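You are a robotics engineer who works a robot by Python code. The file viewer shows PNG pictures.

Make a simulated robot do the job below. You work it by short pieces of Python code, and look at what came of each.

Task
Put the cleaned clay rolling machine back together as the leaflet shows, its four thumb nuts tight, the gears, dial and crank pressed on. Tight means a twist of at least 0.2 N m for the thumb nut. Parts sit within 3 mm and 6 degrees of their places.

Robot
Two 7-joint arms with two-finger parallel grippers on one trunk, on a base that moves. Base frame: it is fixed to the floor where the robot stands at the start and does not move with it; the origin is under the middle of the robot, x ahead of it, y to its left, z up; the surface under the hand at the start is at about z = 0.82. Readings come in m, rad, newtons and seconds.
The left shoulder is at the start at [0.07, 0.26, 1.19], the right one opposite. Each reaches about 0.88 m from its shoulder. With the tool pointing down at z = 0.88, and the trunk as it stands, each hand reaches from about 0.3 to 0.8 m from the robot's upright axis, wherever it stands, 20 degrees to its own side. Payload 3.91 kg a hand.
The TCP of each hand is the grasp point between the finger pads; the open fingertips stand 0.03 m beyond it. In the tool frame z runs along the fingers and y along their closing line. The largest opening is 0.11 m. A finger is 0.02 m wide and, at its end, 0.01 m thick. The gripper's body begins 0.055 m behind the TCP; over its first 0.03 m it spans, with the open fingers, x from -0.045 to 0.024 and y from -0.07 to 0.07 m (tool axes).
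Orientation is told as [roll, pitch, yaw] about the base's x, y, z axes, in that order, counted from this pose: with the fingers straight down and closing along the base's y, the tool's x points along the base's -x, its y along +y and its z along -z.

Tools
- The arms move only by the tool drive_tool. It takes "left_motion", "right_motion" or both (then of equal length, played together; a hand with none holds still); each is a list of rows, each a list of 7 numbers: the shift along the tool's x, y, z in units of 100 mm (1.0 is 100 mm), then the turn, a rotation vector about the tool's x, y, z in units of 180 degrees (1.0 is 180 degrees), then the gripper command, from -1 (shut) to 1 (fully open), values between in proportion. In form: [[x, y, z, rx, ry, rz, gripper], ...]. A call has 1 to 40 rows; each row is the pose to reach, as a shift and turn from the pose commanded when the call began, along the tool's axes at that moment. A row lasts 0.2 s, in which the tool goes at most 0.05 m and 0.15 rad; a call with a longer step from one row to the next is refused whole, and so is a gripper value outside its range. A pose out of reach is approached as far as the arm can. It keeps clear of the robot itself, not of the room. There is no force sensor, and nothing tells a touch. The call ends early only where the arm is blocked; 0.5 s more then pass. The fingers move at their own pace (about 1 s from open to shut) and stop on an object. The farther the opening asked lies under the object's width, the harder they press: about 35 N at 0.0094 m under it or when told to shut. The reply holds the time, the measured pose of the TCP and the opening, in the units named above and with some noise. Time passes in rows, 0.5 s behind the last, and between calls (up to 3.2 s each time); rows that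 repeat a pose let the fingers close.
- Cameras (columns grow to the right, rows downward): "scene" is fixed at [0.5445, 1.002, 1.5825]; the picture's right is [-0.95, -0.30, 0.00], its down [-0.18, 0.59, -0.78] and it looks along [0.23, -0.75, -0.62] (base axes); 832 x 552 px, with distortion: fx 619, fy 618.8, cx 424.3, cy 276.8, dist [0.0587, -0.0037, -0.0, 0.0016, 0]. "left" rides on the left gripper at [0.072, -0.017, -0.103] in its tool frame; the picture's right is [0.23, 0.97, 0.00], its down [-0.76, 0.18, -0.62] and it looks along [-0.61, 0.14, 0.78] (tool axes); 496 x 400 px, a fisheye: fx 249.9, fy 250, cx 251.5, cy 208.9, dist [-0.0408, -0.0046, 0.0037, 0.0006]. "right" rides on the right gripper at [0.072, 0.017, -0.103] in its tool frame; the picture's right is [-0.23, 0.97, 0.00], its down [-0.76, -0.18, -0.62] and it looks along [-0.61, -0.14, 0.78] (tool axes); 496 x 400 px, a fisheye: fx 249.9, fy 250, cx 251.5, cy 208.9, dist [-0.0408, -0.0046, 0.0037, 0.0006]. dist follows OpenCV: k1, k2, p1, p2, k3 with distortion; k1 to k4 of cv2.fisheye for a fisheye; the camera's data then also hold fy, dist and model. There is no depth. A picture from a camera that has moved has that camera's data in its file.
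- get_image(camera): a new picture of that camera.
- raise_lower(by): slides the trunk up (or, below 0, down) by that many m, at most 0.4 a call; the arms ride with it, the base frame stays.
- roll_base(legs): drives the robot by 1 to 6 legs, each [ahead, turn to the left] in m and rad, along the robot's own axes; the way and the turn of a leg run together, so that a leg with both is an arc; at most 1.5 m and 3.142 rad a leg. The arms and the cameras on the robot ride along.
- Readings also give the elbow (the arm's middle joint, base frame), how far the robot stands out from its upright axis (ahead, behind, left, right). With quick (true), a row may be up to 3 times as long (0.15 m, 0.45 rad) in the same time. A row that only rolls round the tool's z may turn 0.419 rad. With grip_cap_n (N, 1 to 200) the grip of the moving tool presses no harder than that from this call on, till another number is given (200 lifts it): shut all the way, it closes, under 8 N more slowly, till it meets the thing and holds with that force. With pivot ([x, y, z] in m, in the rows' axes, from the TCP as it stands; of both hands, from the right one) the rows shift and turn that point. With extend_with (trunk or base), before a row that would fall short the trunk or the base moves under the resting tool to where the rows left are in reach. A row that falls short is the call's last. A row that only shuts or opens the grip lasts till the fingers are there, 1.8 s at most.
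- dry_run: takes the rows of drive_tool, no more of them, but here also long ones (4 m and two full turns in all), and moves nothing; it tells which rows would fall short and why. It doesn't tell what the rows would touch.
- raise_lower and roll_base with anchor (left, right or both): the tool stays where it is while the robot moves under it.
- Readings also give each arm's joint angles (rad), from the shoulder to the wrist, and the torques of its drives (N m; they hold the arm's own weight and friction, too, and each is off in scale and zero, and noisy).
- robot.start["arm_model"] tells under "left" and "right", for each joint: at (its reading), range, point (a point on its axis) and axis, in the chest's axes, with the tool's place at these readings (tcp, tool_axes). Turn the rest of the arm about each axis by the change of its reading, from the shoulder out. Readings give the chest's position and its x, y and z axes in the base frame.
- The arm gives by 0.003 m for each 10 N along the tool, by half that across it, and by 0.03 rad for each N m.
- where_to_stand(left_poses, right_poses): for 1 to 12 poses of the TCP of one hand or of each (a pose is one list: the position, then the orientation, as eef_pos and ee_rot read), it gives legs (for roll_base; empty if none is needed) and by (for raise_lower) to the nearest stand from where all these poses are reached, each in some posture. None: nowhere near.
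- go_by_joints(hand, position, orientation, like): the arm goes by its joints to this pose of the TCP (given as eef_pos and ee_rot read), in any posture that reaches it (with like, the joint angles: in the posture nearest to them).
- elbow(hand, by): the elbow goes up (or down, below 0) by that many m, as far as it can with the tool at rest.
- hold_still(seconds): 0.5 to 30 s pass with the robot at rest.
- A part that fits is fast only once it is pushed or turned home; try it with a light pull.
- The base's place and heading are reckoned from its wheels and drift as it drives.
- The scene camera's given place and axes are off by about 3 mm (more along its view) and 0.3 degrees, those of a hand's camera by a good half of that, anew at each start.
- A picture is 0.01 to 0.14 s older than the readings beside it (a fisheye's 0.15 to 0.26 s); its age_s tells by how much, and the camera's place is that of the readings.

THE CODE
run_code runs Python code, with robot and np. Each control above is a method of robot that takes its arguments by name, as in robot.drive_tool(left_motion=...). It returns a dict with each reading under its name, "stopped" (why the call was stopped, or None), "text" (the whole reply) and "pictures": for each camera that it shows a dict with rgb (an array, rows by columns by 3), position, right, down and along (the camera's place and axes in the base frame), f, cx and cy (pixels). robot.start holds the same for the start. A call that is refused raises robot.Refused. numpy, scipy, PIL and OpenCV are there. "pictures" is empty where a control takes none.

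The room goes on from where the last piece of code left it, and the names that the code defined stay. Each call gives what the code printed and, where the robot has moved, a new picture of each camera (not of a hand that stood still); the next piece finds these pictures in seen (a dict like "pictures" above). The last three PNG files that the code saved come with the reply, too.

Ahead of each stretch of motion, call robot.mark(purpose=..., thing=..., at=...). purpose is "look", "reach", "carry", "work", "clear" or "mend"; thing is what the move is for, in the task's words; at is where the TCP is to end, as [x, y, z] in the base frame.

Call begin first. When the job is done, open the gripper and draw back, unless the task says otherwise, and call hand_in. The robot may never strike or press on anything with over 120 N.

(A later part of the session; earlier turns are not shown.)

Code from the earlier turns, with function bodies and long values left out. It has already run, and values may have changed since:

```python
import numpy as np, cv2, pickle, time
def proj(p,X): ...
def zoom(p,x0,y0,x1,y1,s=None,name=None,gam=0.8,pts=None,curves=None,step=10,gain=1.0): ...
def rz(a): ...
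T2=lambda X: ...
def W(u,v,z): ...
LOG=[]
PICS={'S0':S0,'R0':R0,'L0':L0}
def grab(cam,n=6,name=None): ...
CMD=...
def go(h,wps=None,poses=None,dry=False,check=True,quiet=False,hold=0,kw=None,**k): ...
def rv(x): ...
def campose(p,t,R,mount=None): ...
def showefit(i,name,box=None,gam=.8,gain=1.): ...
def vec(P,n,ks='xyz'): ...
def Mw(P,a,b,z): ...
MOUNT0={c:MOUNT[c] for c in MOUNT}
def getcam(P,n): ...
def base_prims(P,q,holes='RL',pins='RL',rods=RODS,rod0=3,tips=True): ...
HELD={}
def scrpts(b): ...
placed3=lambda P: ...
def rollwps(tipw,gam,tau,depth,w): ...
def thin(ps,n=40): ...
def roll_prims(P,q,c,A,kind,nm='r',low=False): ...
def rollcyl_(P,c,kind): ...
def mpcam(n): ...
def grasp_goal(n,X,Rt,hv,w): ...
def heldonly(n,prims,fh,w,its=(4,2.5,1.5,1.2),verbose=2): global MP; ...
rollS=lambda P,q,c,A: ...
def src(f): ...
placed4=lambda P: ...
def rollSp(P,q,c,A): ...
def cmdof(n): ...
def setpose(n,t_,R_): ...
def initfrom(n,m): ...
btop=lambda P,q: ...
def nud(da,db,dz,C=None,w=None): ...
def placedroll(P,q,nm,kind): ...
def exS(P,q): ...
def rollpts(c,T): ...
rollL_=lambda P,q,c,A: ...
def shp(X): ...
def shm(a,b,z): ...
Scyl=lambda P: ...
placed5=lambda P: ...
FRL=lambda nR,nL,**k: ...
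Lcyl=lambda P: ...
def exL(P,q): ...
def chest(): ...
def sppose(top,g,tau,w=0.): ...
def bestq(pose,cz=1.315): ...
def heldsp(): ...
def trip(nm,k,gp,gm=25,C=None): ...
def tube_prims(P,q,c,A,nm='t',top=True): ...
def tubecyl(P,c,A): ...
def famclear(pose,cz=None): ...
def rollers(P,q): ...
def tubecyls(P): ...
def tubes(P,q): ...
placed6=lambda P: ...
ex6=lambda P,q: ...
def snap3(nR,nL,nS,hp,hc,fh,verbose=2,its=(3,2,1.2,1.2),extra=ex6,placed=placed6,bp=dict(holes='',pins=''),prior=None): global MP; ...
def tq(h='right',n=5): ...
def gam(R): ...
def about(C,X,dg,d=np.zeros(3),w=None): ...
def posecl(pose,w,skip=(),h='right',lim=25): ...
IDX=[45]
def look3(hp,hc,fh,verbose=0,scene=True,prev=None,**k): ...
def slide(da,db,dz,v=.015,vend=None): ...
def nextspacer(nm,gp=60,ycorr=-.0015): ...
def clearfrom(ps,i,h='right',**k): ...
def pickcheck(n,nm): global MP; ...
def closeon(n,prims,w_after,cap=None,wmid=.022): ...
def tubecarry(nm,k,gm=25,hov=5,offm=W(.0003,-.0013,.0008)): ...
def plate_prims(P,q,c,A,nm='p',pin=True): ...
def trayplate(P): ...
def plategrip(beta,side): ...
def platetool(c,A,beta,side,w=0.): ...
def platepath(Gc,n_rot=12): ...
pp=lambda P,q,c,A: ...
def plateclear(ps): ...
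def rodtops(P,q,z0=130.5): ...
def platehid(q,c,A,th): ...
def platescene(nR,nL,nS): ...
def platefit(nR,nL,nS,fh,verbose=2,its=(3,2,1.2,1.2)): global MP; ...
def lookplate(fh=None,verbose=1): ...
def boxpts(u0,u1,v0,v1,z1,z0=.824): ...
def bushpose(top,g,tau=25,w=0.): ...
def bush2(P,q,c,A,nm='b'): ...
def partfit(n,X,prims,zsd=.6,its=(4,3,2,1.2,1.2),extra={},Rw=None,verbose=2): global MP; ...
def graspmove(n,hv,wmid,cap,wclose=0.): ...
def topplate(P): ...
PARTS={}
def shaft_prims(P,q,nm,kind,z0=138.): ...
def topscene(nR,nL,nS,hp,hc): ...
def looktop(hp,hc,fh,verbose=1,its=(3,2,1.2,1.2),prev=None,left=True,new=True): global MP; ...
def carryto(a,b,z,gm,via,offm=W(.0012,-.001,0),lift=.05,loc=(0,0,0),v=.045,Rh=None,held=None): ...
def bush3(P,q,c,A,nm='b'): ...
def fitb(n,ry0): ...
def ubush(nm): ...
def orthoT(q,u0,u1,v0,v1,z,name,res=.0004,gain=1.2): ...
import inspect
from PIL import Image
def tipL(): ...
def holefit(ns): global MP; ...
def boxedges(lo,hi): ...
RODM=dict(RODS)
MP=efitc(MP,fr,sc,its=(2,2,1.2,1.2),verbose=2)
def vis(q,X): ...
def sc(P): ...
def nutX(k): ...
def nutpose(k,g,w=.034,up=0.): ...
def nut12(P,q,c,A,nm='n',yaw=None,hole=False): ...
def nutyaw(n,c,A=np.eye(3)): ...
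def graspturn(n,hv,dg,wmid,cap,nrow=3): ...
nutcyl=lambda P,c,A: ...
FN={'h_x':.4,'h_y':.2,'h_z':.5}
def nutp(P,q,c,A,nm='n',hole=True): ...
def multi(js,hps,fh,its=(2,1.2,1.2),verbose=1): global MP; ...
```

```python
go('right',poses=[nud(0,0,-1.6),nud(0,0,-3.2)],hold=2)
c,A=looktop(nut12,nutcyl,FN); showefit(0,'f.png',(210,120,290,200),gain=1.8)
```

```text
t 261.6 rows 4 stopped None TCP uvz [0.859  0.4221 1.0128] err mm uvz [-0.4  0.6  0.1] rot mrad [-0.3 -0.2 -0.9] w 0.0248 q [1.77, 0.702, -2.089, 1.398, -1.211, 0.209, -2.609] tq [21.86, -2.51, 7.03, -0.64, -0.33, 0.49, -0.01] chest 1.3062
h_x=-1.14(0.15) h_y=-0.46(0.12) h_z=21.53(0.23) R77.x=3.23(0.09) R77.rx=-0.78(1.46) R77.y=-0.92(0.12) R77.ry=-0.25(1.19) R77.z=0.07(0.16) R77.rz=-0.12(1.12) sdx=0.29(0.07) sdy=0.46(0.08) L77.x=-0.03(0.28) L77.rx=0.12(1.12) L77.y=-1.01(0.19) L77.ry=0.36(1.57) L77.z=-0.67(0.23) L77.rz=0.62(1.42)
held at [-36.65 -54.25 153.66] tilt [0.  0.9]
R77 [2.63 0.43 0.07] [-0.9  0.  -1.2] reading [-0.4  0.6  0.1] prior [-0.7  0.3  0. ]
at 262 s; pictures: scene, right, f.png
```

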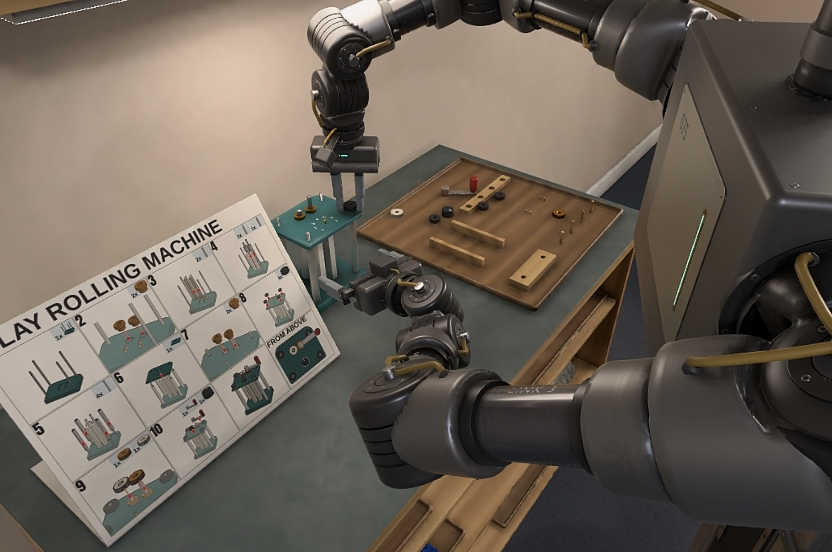

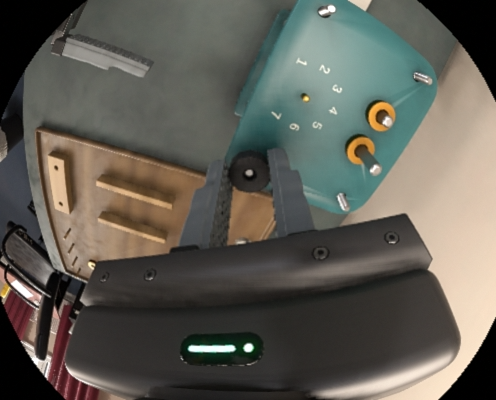

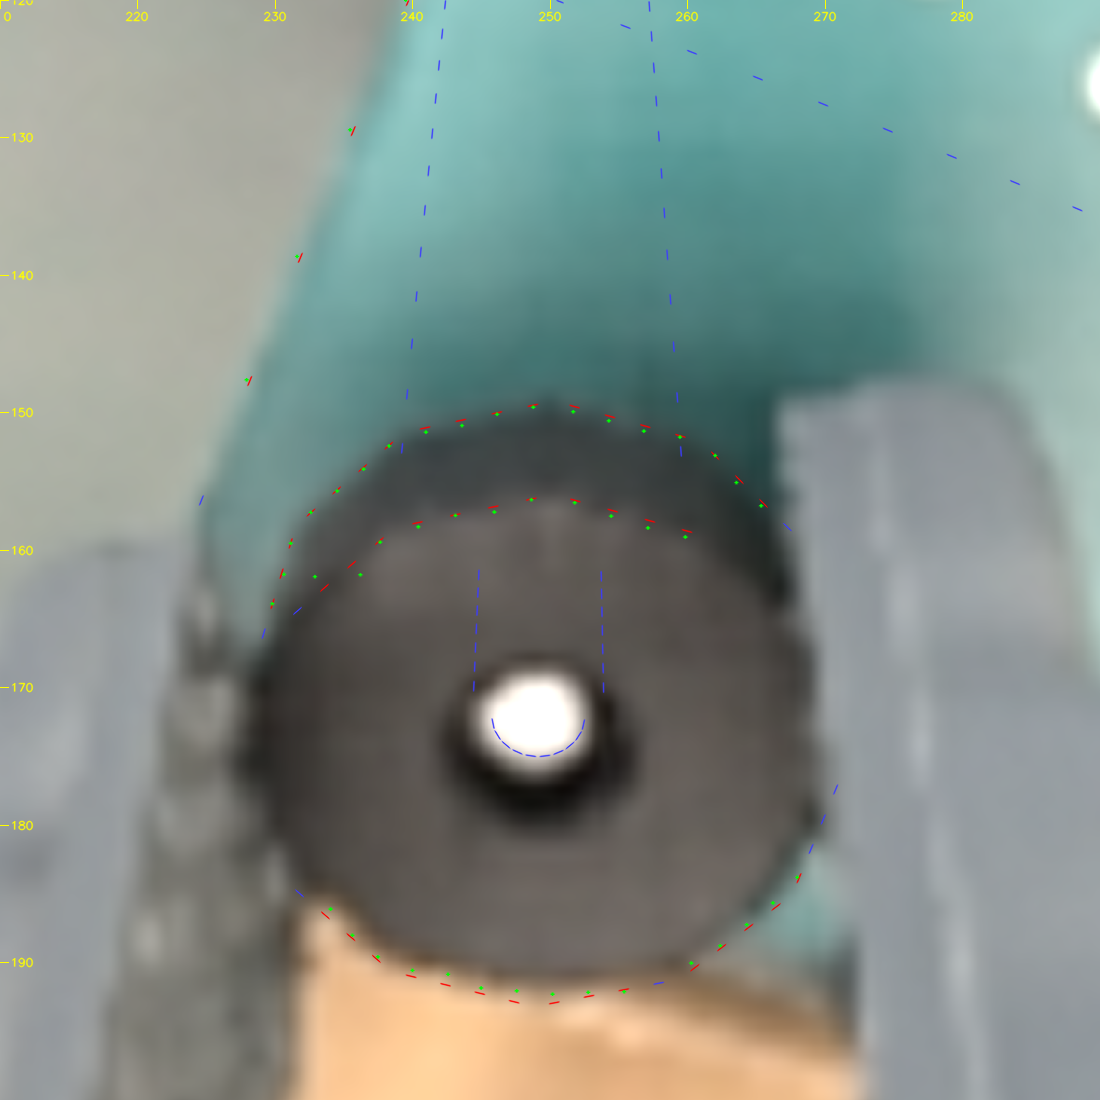

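```python
go('right',poses=[nud(0,0,-1.3),nud(0,0,-2.6)],hold=2)
c,A=looktop(nut12,nutcyl,FN); showefit(0,'f.png',(210,120,290,200),gain=1.8)
```

```text
t 262.4 rows 4 stopped None TCP uvz [0.8602 0.4208 1.0118] err mm uvz [ 0.8 -0.7  1.7] rot mrad [-1.5  1.4 -0.9] w 0.0248 q [1.766, 0.7, -2.091, 1.391, -1.21, 0.213, -2.613] tq [20.89, -1.81, 5.64, -0.56, -0.13, 0.1, -0.02] chest 1.3068
h_x=-1.05(0.15) h_y=-0.41(0.12) h_z=21.64(0.23) R78.x=1.93(0.09) R78.rx=-1.21(1.50) R78.y=-0.25(0.12) R78.ry=-1.34(1.23) R78.z=0.47(0.17) R78.rz=0.96(1.11) sdx=0.28(0.07) sdy=0.52(0.08) L78.x=-0.54(0.30) L78.rx=0.40(1.13) L78.y=-0.85(0.19) L78.ry=-0.17(1.57) L78.z=0.39(0.24) L78.rz=-0.09(1.42)
held at [-36.98 -54.09 152.65] tilt [0.3 1.6]
R78 [2.32 0.51 1.77] [-1.6  0.3 -0.2] reading [ 0.8 -0.7  1.7] prior [0.4 0.1 1.3]
at 262 s; pictures: scene, f.png
```

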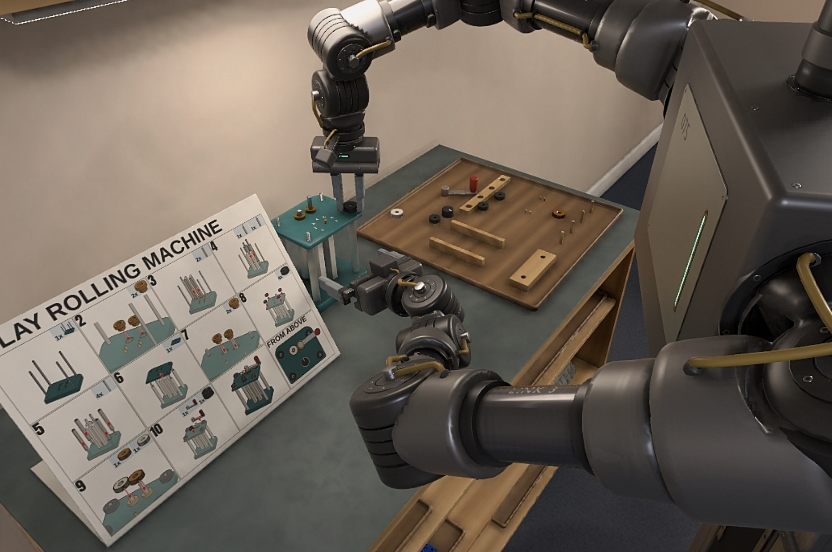

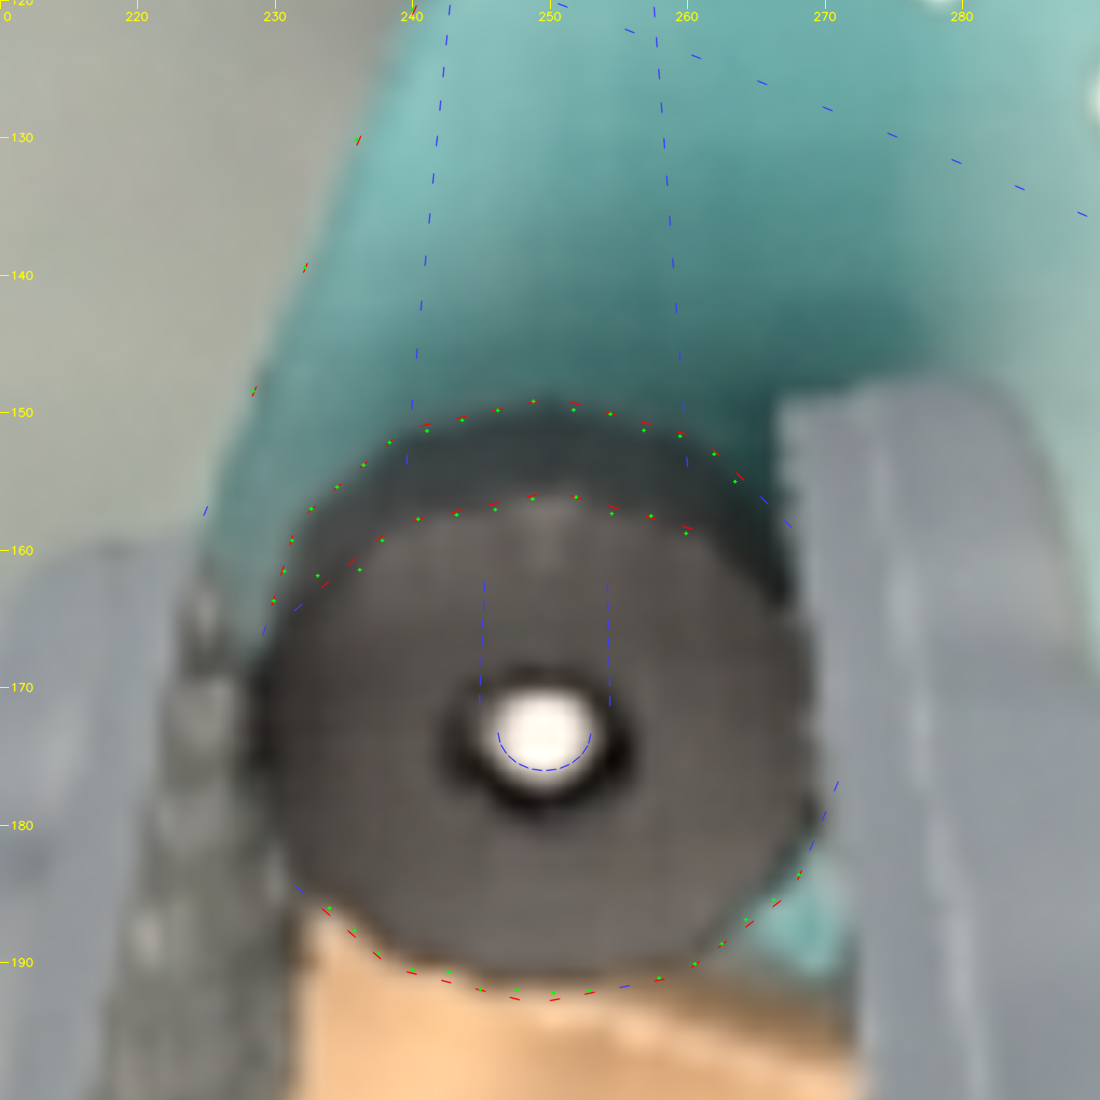

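```python
def rollposes(C,deg,w=None,mx=.41,ease=True):
    th=np.radians(abs(deg)); n=max(1,int(np.ceil(th/mx+(.9 if ease and th>.5 else 0)))); st=np.ones(n)
    if ease and n>2: st[0]=st[-1]=.55
    s=np.cumsum(st)/st.sum()*np.radians(deg); assert np.abs(np.diff(np.r_[0,s])).max()<.418
    return [(C[0],C[1]@rz(a),C[2] if w is None else w) for a in s]
robot.mark(purpose='work',thing='thumb nut',at=CMD['right'][0].round(4).tolist())
go('right',poses=rollposes(CMD['right'],90),hold=1)
# the nut as a part of its own, on the rod
def nutpart(k):
    def cc(P): return Mw(P,P['N'+k+'a'],P['N'+k+'b'],P['N'+k+'z'])
    return (lambda P,q:nut12(P,q,cc(P),np.eye(3),'N'+k,yaw=P['N'+k+'y'])),(lambda P:nutcyl(P,cc(P),None))
c,A=looktop(nut12,nutcyl,dict(FN,h_x=1.,h_y=.5,nyaw=4),its=(4,3,2,1.2,1.2)); showefit(0,'f.png'); print(gam(CMD['right'][1]))
```

```text
t 264.0 rows 6 stopped None TCP uvz [0.8603 0.4211 1.0113] err mm uvz [ 0.9 -0.4  1.2] rot mrad [-5.8 -2.8 -1.1] w 0.0248 q [1.73, 0.71, -2.011, 1.382, -1.265, 0.171, -1.063] tq [21.08, -3.74, 6.69, 0.44, 0.19, 0.88, -0.01] chest 1.306
h_x=-1.34(0.20) h_y=-0.53(0.13) h_z=21.70(0.34) nyaw=7.62(1.98) R79.x=3.21(0.08) R79.rx=1.49(1.57) R79.y=-1.69(0.11) R79.ry=0.27(1.59) R79.z=0.70(0.22) R79.rz=1.67(0.96) sdx=0.33(0.07) sdy=0.52(0.08) L79.x=-0.06(0.29) L79.rx=0.34(1.14) L79.y=-1.01(0.19) L79.ry=0.07(1.57) L79.z=-0.27(0.24) L79.rz=1.12(1.41)
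held at [-37.37 -53.93 152.81] tilt [-8.1  1. ]
R79 [ 3.53 -0.06  2.01] [-3.  -2.5  1. ] reading [ 0.9 -0.4  1.2] prior [-0.   0.5  1.3]
-145.33159514249718
at 264 s; pictures: scene, right, f.png
```

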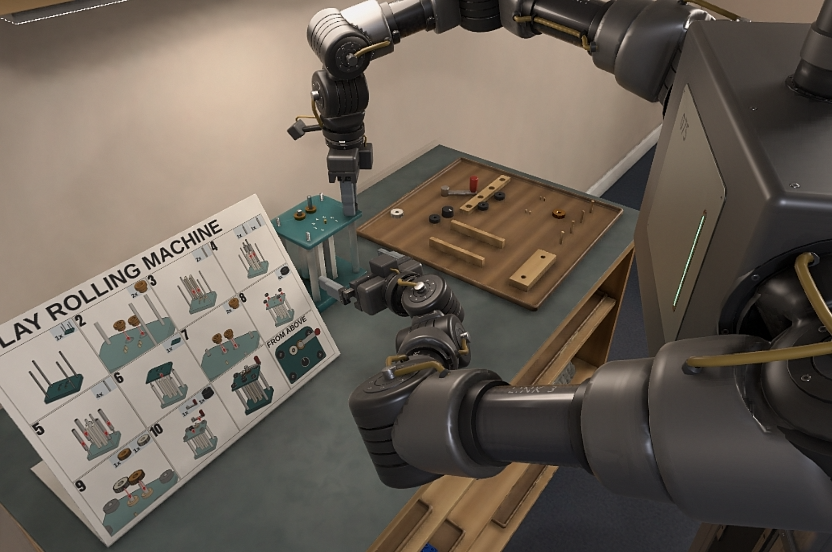

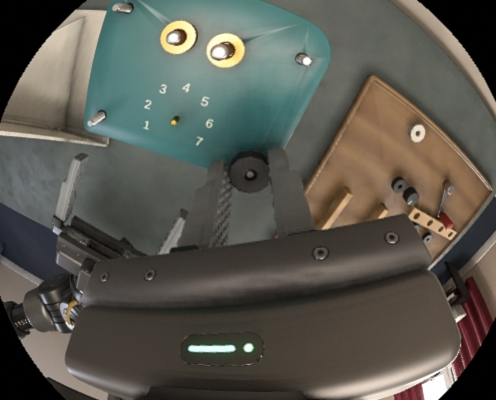

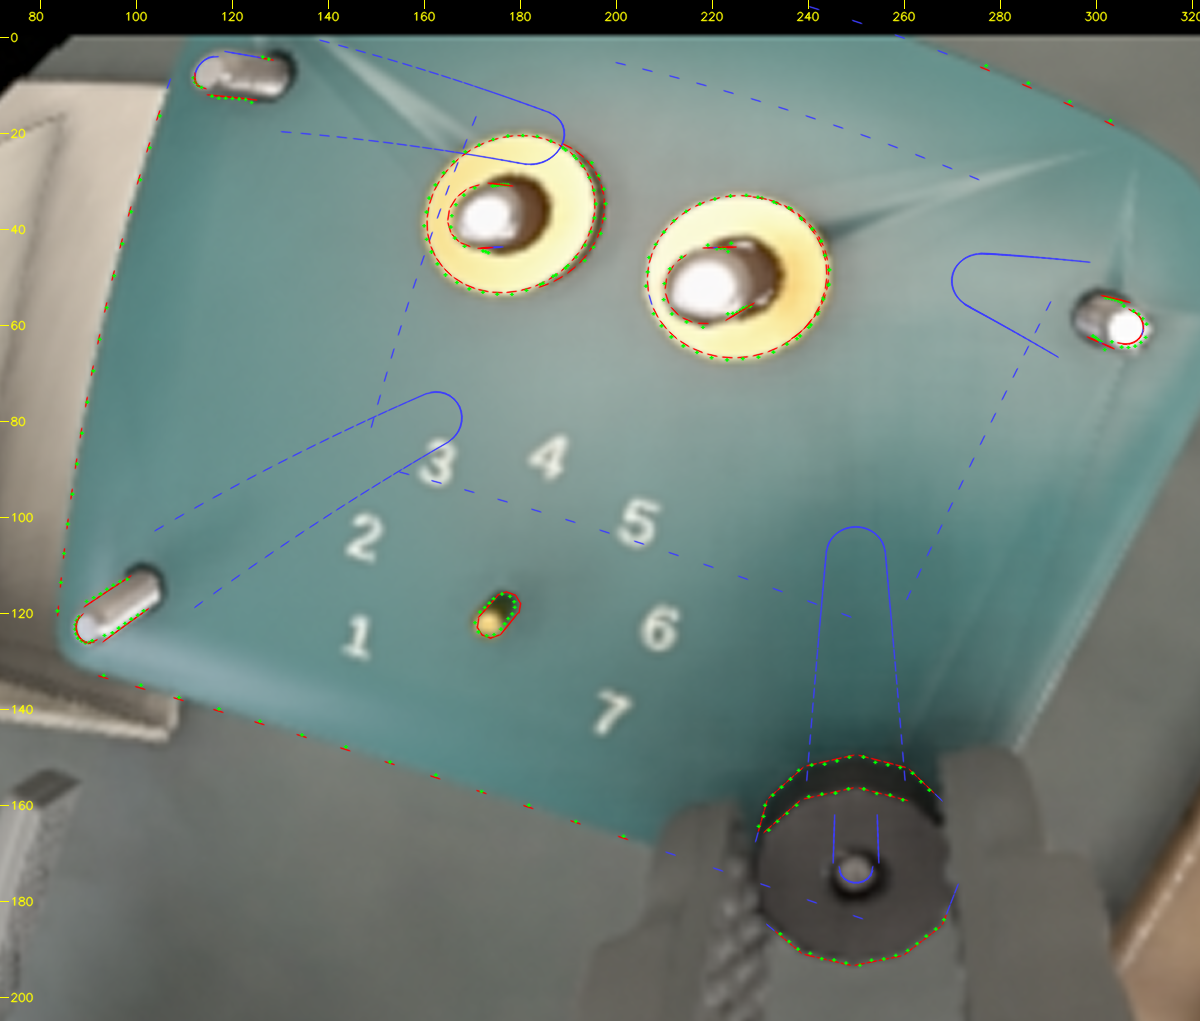

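```python
C=nud(.35,-.45,0); C=(C[0],C[1]@rz(.1),C[2])
go('right',poses=[C]+rollposes(C,210-np.degrees(.1)),hold=1)
c,A=looktop(nut12,nutcyl,dict(FN,h_x=1.,h_y=.5,nyaw=4),its=(4,3,2,1.2,1.2)); showefit(0,'f.png'); showefit(1,'g.png',(140,150,220,220)); print(gam(CMD['right'][1]))
```

```text
t 266.5 rows 12 stopped None TCP uvz [0.859  0.4211 1.0107] err mm uvz [-0.7  0.1  0.6] rot mrad [ 0.3 -2.4 -3.1] w 0.0248 q [1.71, 0.721, -1.983, 1.382, -1.274, 0.157, 2.597] tq [23.73, -0.93, 6.88, -1.47, -0.36, -0.18, -0.08] chest 1.3078
Traceback (most recent call last):
  File "code194", line 3, in <module>
    c,A=looktop(nut12,nutcyl,dict(FN,h_x=1.,h_y=.5,nyaw=4),its=(4,3,2,1.2,1.2)); showefit(0,'f.png'); showefit(1,'g.png',(140,150,220,220)); print(gam(CMD['right'][1]))
        ~~~~~~~^^^^^^^^^^^^^^^^^^^^^^^^^^^^^^^^^^^^^^^^^^^^^^^^^^^^^^^^^^^^^^^^
  File "code152", line 47, in looktop
    MP=efitc(MP,fr,topscene(nR,nL,nS,hp,hc),verbose=verbose,its=its); c,A=heldpose(MP,getcam(MP,nR))
  File "code35", line 11, in efitc
    return efit(P,f2,scene,prior=(lambda P:np.r_[c(P),p0(P)]) if p0 else c,**k)
ValueError: operands could not be broadcast together with shapes (624,2) (634,2)
at 267 s; pictures: scene, right
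```

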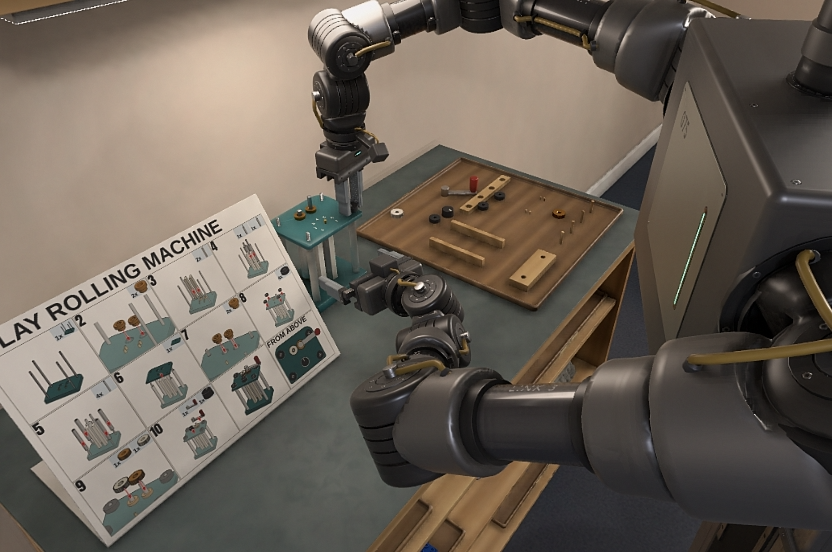

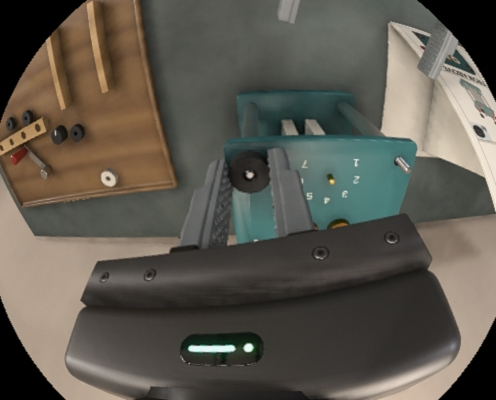

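```python
src=inspect.getsource(base_prims).replace("np.linalg.norm(M(a,b,150)-cam)<.22","np.linalg.norm(W(.9+a*1e-3,.474+b*1e-3,.988)-(q['tp']+q['tR']@np.array([.072,.017,-.103])))<.22"); exec(src)
c,A=looktop(nut12,nutcyl,dict(FN,h_x=1.,h_y=.5,nyaw=4),its=(4,3,2,1.2,1.2),new=False); showefit(0,'f.png'); showefit(1,'g.png',(140,150,220,220)); print(gam(CMD['right'][1]))
```

```text
h_x=-1.53(0.21) h_y=-0.59(0.17) h_z=21.85(0.30) nyaw=8.17(2.52) R80.x=0.39(0.29) R80.rx=-1.42(1.51) R80.y=0.87(0.21) R80.ry=-0.69(1.64) R80.z=0.15(0.32) R80.rz=1.11(1.68) sdx=0.33(0.07) sdy=0.51(0.08) L80.x=-0.90(0.28) L80.rx=-0.10(1.13) L80.y=-0.50(0.19) L80.ry=0.07(1.56) L80.z=0.21(0.24) L80.rz=0.83(1.40)
held at [-38.28 -53.35 151.57] tilt [-3.4  4.4]
R80 [-0.71  1.07  0.9 ] [-0.4 -3.1 -2.6] reading [-0.7  0.1  0.6] prior [-0.8  0.1  0.8]
4.668412423667745
at 267 s; pictures: f.png, g.png
```

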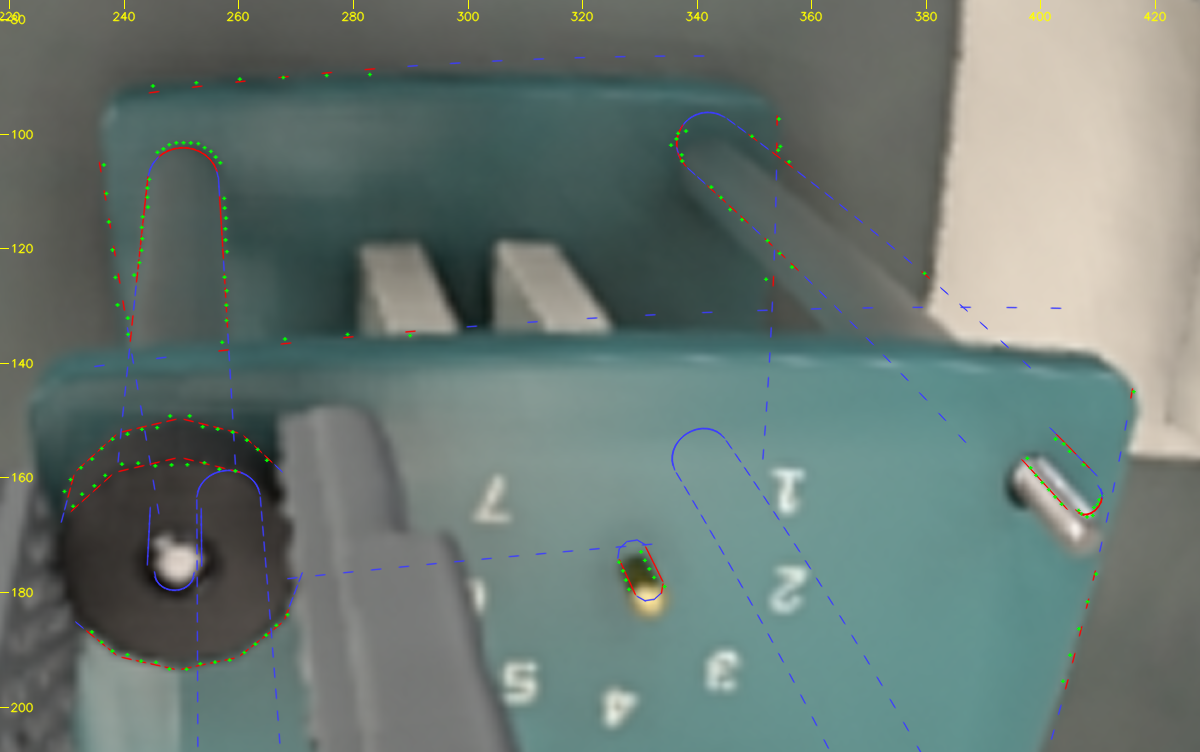

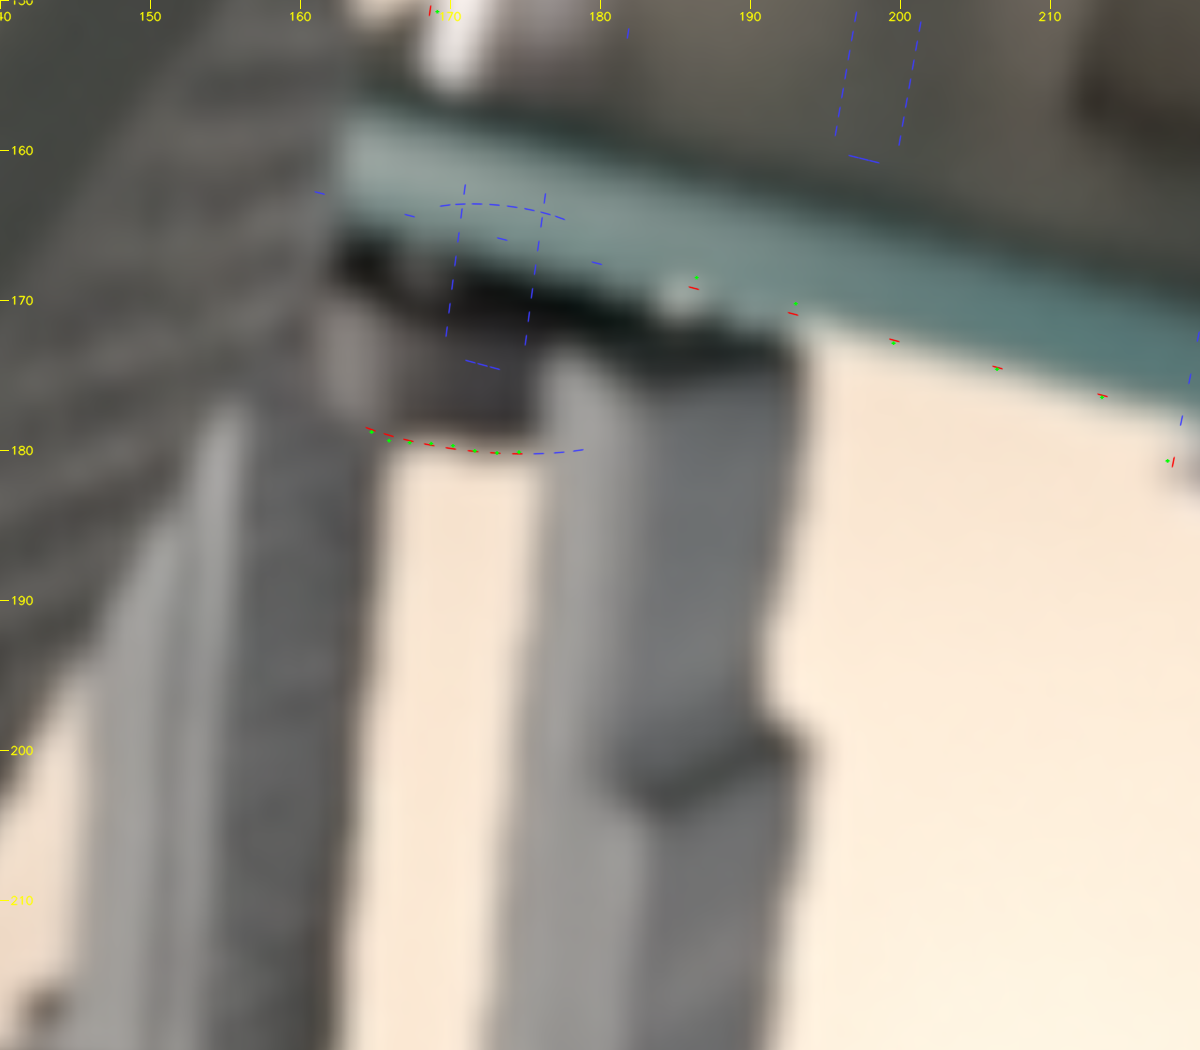

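```python
M0={k:MP[k] for k in ('mu','mv','mz','myaw')}
def turnM(dy,k='NR'):
    X=Mw(MP,*RODM[k],0); MP['myaw']+=dy; X2=Mw(MP,*RODM[k],0); d=T2(X-X2)*1e3; MP['mu']+=d[0]; MP['mv']+=d[1]
turnM(-40); initfrom('R80','R79'); initfrom('L80','L79')
FM={'mu':3,'mv':3,'myaw':30}
c,A=looktop(nut12,nutcyl,dict(FN,h_x=1.,h_y=.5,nyaw=4,**FM),its=(4,3,2,1.2,1.2),new=False,verbose=2); showefit(0,'f.png'); showefit(1,'g.png'); showefit(2,'h.png')
```

```text
h_x=-1.57(0.21) h_y=-0.61(0.17) h_z=21.88(0.30) nyaw=8.75(2.49) mu=900.04(0.61) mv=473.80(0.60) myaw=-23.07(2.18) R80.x=0.56(0.60) R80.rx=-1.34(1.49) R80.y=0.18(0.60) R80.ry=-0.74(1.61) R80.z=0.22(0.30) R80.rz=1.01(1.68) sdx=0.25(0.35) sdy=0.71(0.20) L80.x=-0.72(0.63) L80.rx=0.18(1.12) L80.y=-0.78(0.61) L80.ry=-0.09(1.57) L80.z=0.17(0.24) L80.rz=-0.71(1.62)
   tipNL:9/0.24/0.24 eN:6/0.25/0.51 eR:6/-0.40/0.41 eL:3/-0.22/0.39 TNLbody:11/-0.13/0.39 TNLbot:7/0.14/0.35 TNRbody:23/-0.29/0.34 TNRbot:12/-0.51/0.51 thrNL:13/0.08/0.08 peN:4/0.18/0.62 peL:8/-0.05/0.59 pps:4/-0.80/0.80 ppt:1/-0.17/0.17 nt0:4/0.02/0.02 nt1:1/-0.17/0.17 nb3:3/0.10/0.10 nt4:4/0.22/0.23 nb4:4/0.13/0.27 nt5:4/0.54/0.67 nb5:4/0.39/0.57 nt6:4/-0.63/0.63 nb6:4/0.13/0.13 nb7:2/-0.55/0.55 nt9:3/0.12/0.12 nt10:4/0.32/0.32 nt11:4/-0.07/0.15
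   tipNL:3/-0.15/0.15 eN:14/-0.21/0.21 eR:7/-0.14/0.15 TNLbody:39/-0.16/0.29 TNLbot:8/-0.02/0.07 TFRbody:40/0.49/0.49 TFRbot:9/-0.17/0.22 TNRbody:37/0.48/0.48 TNRbot:8/0.01/0.15 thrNL:8/0.01/0.06 Lshaft:2/-0.33/0.33 peN:15/-0.11/0.14 peL:18/-0.07/0.09 nutop:8/-0.01/0.09
   TFLbody:3/-0.01/0.17 TNLbody:13/0.16/0.33 TNRbody:33/-0.13/0.32 TNRbot:3/-0.45/0.45 thrNL:14/-0.39/0.57 thrFR:14/0.70/0.70 thrFL:14/0.47/0.49 Sshaft:14/-0.18/0.39 Stip:7/0.14/0.21 Lshaft:13/0.22/0.42 Ltip:7/0.76/0.76 peN:18/0.10/0.10 peF:15/0.10/0.10 peL:14/0.43/0.43 U1top:9/-0.17/0.17 U1fl:13/-0.09/0.09 U2top:10/-0.03/0.13 U2fl:13/-0.15/0.25 ntop:2/0.39/0.39 nbot:4/0.81/0.81
held at [-37.65 -53.71 151.62] tilt [-3.5  4.3]
R80 [-0.32  0.48  0.97] [-0.3 -3.1 -2.8] reading [-0.7  0.1  0.6] prior [-0.8  0.1  0.8]
at 267 s; pictures: f.png, g.png, h.png
```

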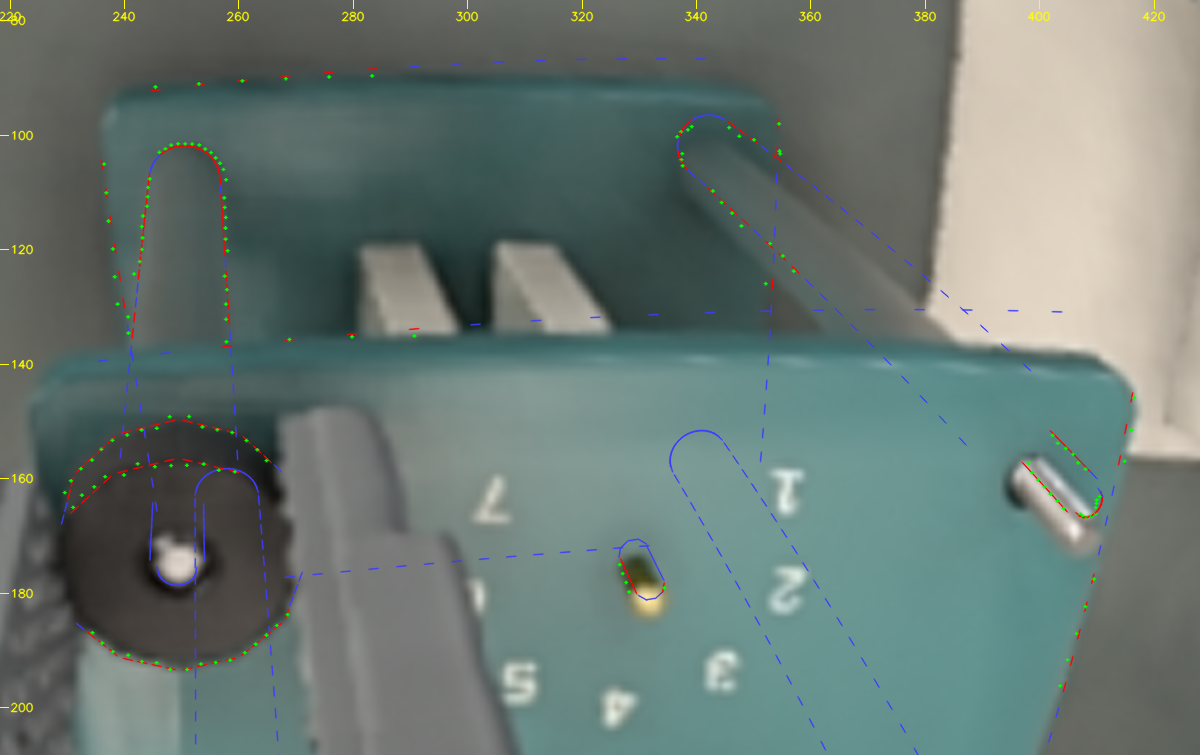

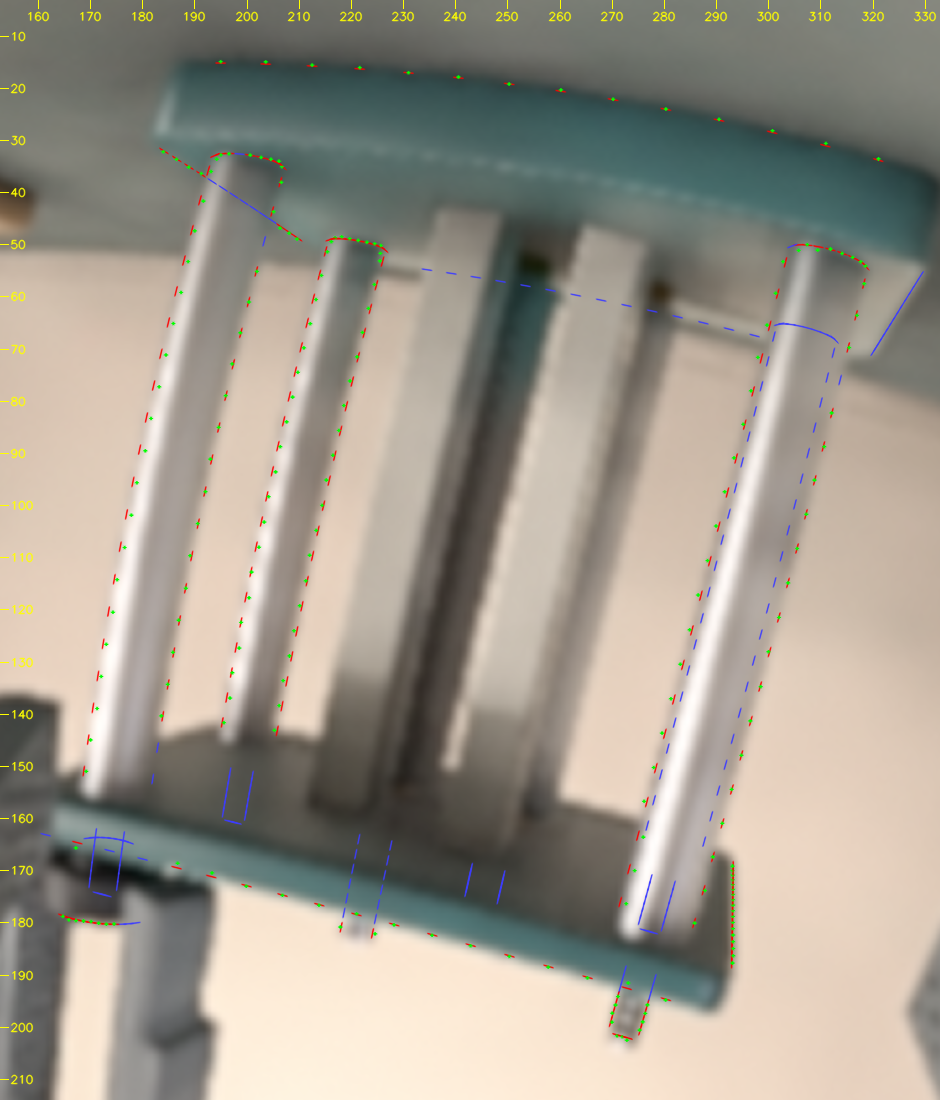

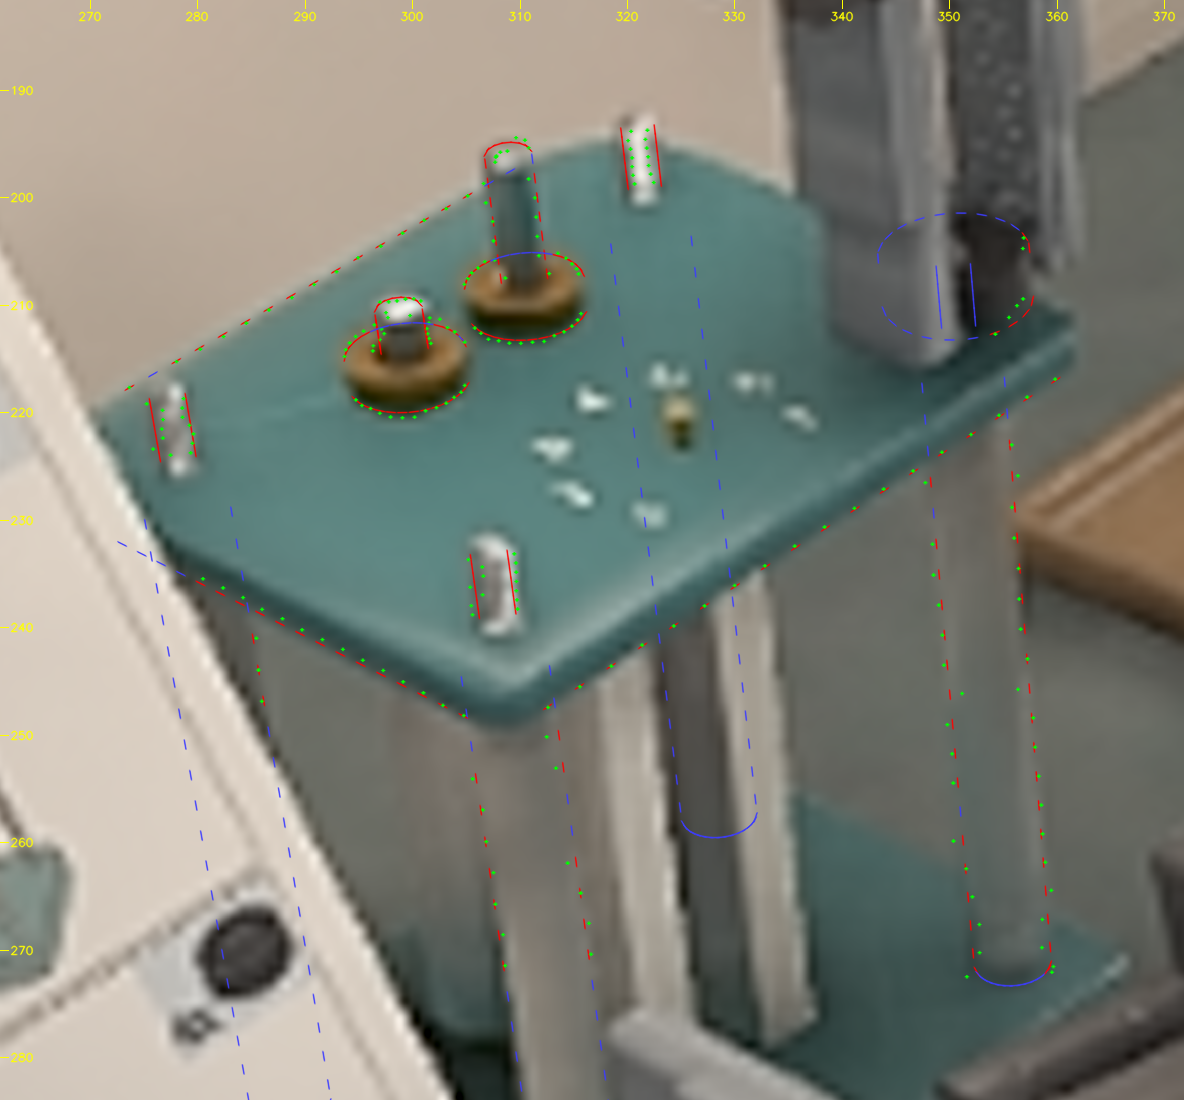

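```python
q=grab('right',4); print({k:v for k,v in q.items() if k in('age_s',)}); r_=robot.get_image(camera='right'); print(r_['text'][:600],r_['taken'])
a=q['f32']; b=PICS['R80']['f32']; print(np.abs(a-b).mean(),np.abs(a-b).max())
Image.fromarray(np.clip(np.concatenate([a,b],1),0,255).astype(np.uint8)).resize((1488,600)).save('a.png')
print(LOG[-1]['text'])
```

```text
{'age_s': 0.211}
taken 
3.3950274 10.199997
time: 266.5
left_eef_pos: [0.8806, 0.2488, 0.9462]
left_ee_rot: [-0.003, -1.326, -0.57]
left_gripper_width: 0.11
left_joint angles: [0.958, -0.25, -1.976, 1.155, 0.55, -0.764, 1.182]
left_joint torques: [12.85, -11.52, 10.74, 4.05, 2.14, 0.19, -0.39]
left_elbow: [0.6678, 0.6271, 1.0918]
right_eef_pos: [0.9487, 0.1235, 1.0107]
right_ee_rot: [-0.002, -0.006, -0.248]
right_gripper_width: 0.0248
right_joint angles: [1.71, 0.721, -1.983, 1.382, -1.274, 0.157, 2.597]
right_joint torques: [23.73, -0.93, 6.88, -1.47, -0.36, -0.18, -0.08]
right_elbow: [0.7491, 0.0084, 1.3368]
right joints allow a turn about the tool's z of: [0.349, -5.76]
trunk travel left (down, up): [-0.816, 0.124]
robot x, y, heading: [0.3256, 0.4495, 0.115]
stands out: [0.635, 0.284, 0.329, 0.569]
chest position: [0.3276, 0.4501, 1.3078]
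chest axes: [[0.9937, 0.1125, -0.0004], [-0.1125, 0.9937, 0.0003], [0.0005, -0.0002, 1.0]]
at 267 s; pictures: a.png
```

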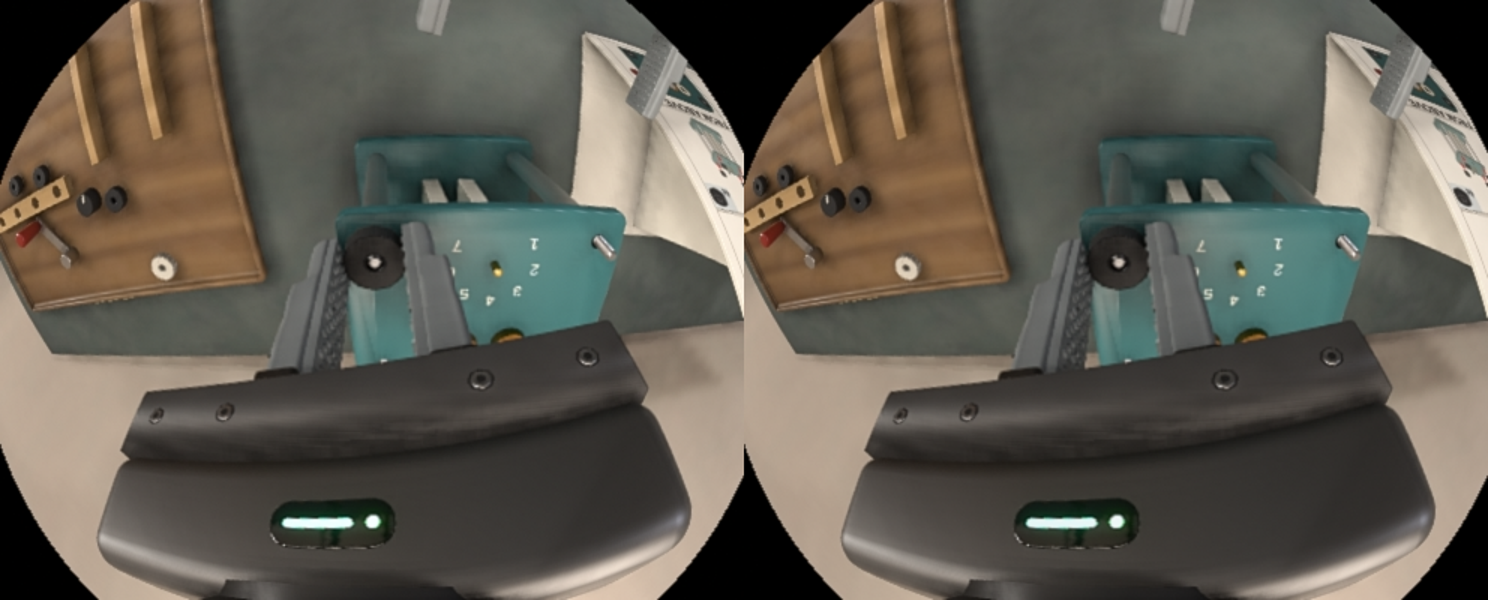

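```python
MP.update(M0); initfrom('R80','R79'); q=getcam(MP,'R80')
pts=[nutX('1'),nutX('2'),nutX('4'),W(.9337,.1972,.832),W(.843,.131,.841),W(.896,.063,.841)]
def withroll(q,a):
    t_,R_=q['T']; return campose(PICS['R80'],t_,R_@rz(a),(MOUNT0['right'][0]+vec(MP,'right.'),MOUNT0['right'][1]@rv(vec(MP,'right.r'))))
for a in (0,-.04): print(a,np.round(proj(withroll(q,a),np.array(pts)),1).tolist())
zoom(q,0,105,130,195,name='a.png',pts=proj(q,np.array(pts)),gain=1.4)
```

```text
0 [[10.2, 134.6], [26.5, 127.2], [76.7, 139.5], [111.9, 182.0], [58.4, 144.1], [48.6, 180.5]]
-0.04 [[8.1, 126.2], [24.8, 119.2], [74.7, 133.4], [108.4, 177.4], [56.1, 137.4], [44.9, 173.8]]
at 267 s; pictures: a.png
```

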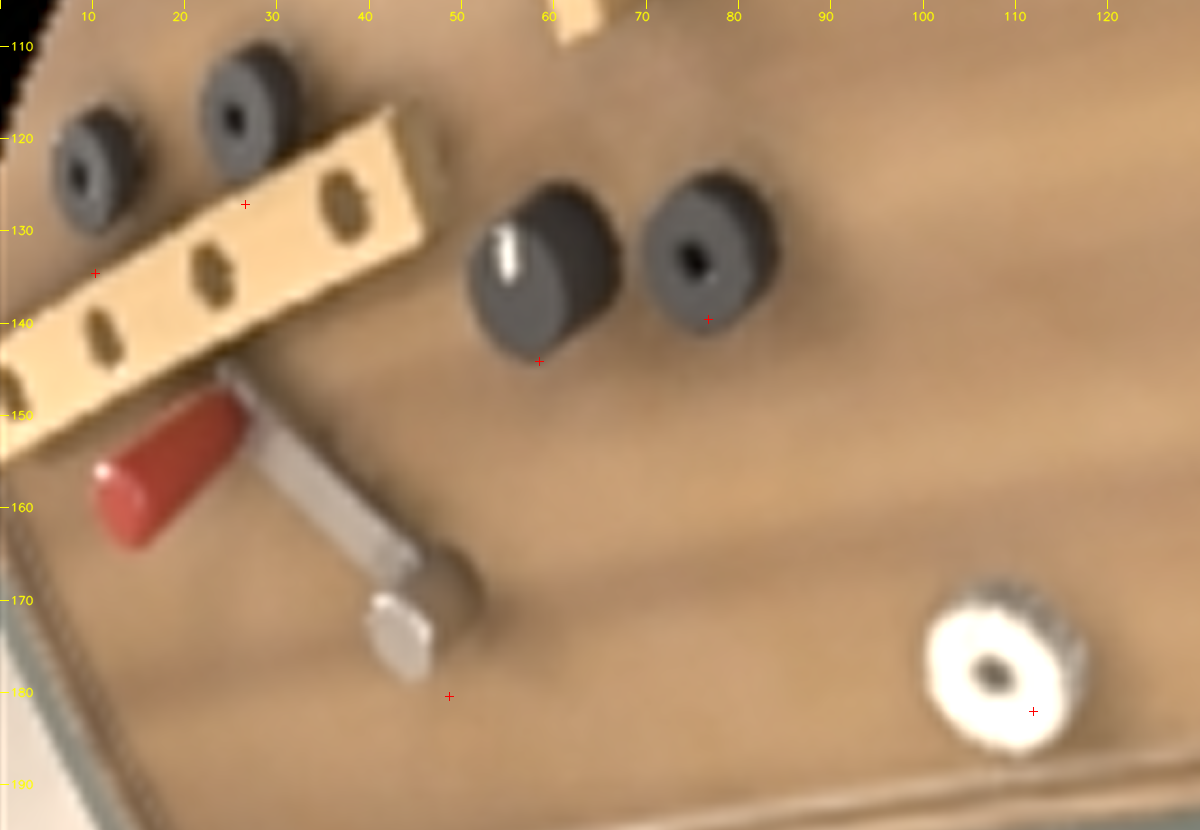

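```python
def backposes(C,deg,d=(0,0,0),w=.031):
    O=(C[0],C[1],w); B=nud(*d,C=O); B=(B[0],B[1]@rz(-.14),w)
    r=rollposes(B,-(deg-np.degrees(.14)),ease=False) if 0 else None
    th=np.radians(deg)-.14; n=int(np.ceil(th/.41+.45)); st=np.ones(n); st[-1]=.55; s=np.cumsum(st)/st.sum()*th
    return [O,B]+[(B[0],B[1]@rz(-a),w) for a in s]
go('right',poses=backposes(CMD['right'],300,(0,0,-.3)),hold=2)
MP.update(NNRa=-37.,NNRb=-54.,NNRz=151.6,NNRy=0.)
q_=getcam(MP,'R78'); Ah=q_['T'][1]@HELD['R']; MP['NNRy']=float((np.degrees(np.arctan2(Ah[1,0],Ah[0,0]))+MP['nyaw']+15)%30-15); print(MP['NNRy'])
PARTS['NNR']=nutpart('NR')
def looknut(k,prev=None,new=True,extra={},verbose=1,its=(3,2,1.2,1.2)):
    looktop(None,None,{'N'+k+'a':.15,'N'+k+'b':.15,'N'+k+'z':1.,'N'+k+'y':6,**extra},prev=prev,new=new,verbose=verbose,its=its)
    t_,R_=getcam(MP,'R%d'%IDX[0])['T']; c=Mw(MP,MP['N'+k+'a'],MP['N'+k+'b'],MP['N'+k+'z']); h=R_.T@(c-t_)*1e3
    fl=(MP['N'+k+'y']-np.degrees(np.arctan2(R_[1,1],R_[0,1]))+15)%30-15
    print('nut z',round(MP['N'+k+'z'],2),'in tool',np.round(h,2),'flat-closing',round(fl,1),'gamma',round(gam(CMD['right'][1])%360)); return h,fl
h,fl=looknut('NR',prev='R78',extra={'myaw':5,'mu':.3,'mv':.3}); showefit(0,'f.png')
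```

```text
t 270.3 rows 17 stopped None TCP uvz [0.8589 0.4214 1.0111] err mm uvz [-0.8  0.4  1.3] rot mrad [2.1 1.5 0.1] w 0.0305 q [1.824, 0.677, -2.215, 1.419, -1.117, 0.264, -2.569] tq [22.27, -2.9, 6.18, -2.06, -0.35, 0.12, -0.05] chest 1.3063
-12.05794545754783
NNRa=-37.00(0.11) NNRb=-54.08(0.11) NNRz=151.92(0.19) NNRy=-14.20(2.00) myaw=-17.55(1.52) mu=899.51(0.27) mv=474.42(0.27) R81.x=2.01(0.28) R81.rx=-0.90(1.51) R81.y=-0.87(0.29) R81.ry=-1.21(1.21) R81.z=0.23(0.17) R81.rz=-0.26(1.43) sdx=0.23(0.17) sdy=0.49(0.11) L81.x=-0.52(0.38) L81.rx=-0.20(1.13) L81.y=-0.53(0.33) L81.ry=0.22(1.57) L81.z=-0.14(0.23) L81.rz=0.28(1.51)
R81 [1.51 0.86 1.25] [ 1.7  0.2 -0.1] reading [-0.8  0.4  1.3] prior [-0.7  1.   1. ]
nut z 151.92 in tool [-0.87 -0.29 21.54] flat-closing -0.2 gamma 305
at 270 s; pictures: scene, right, f.png
```

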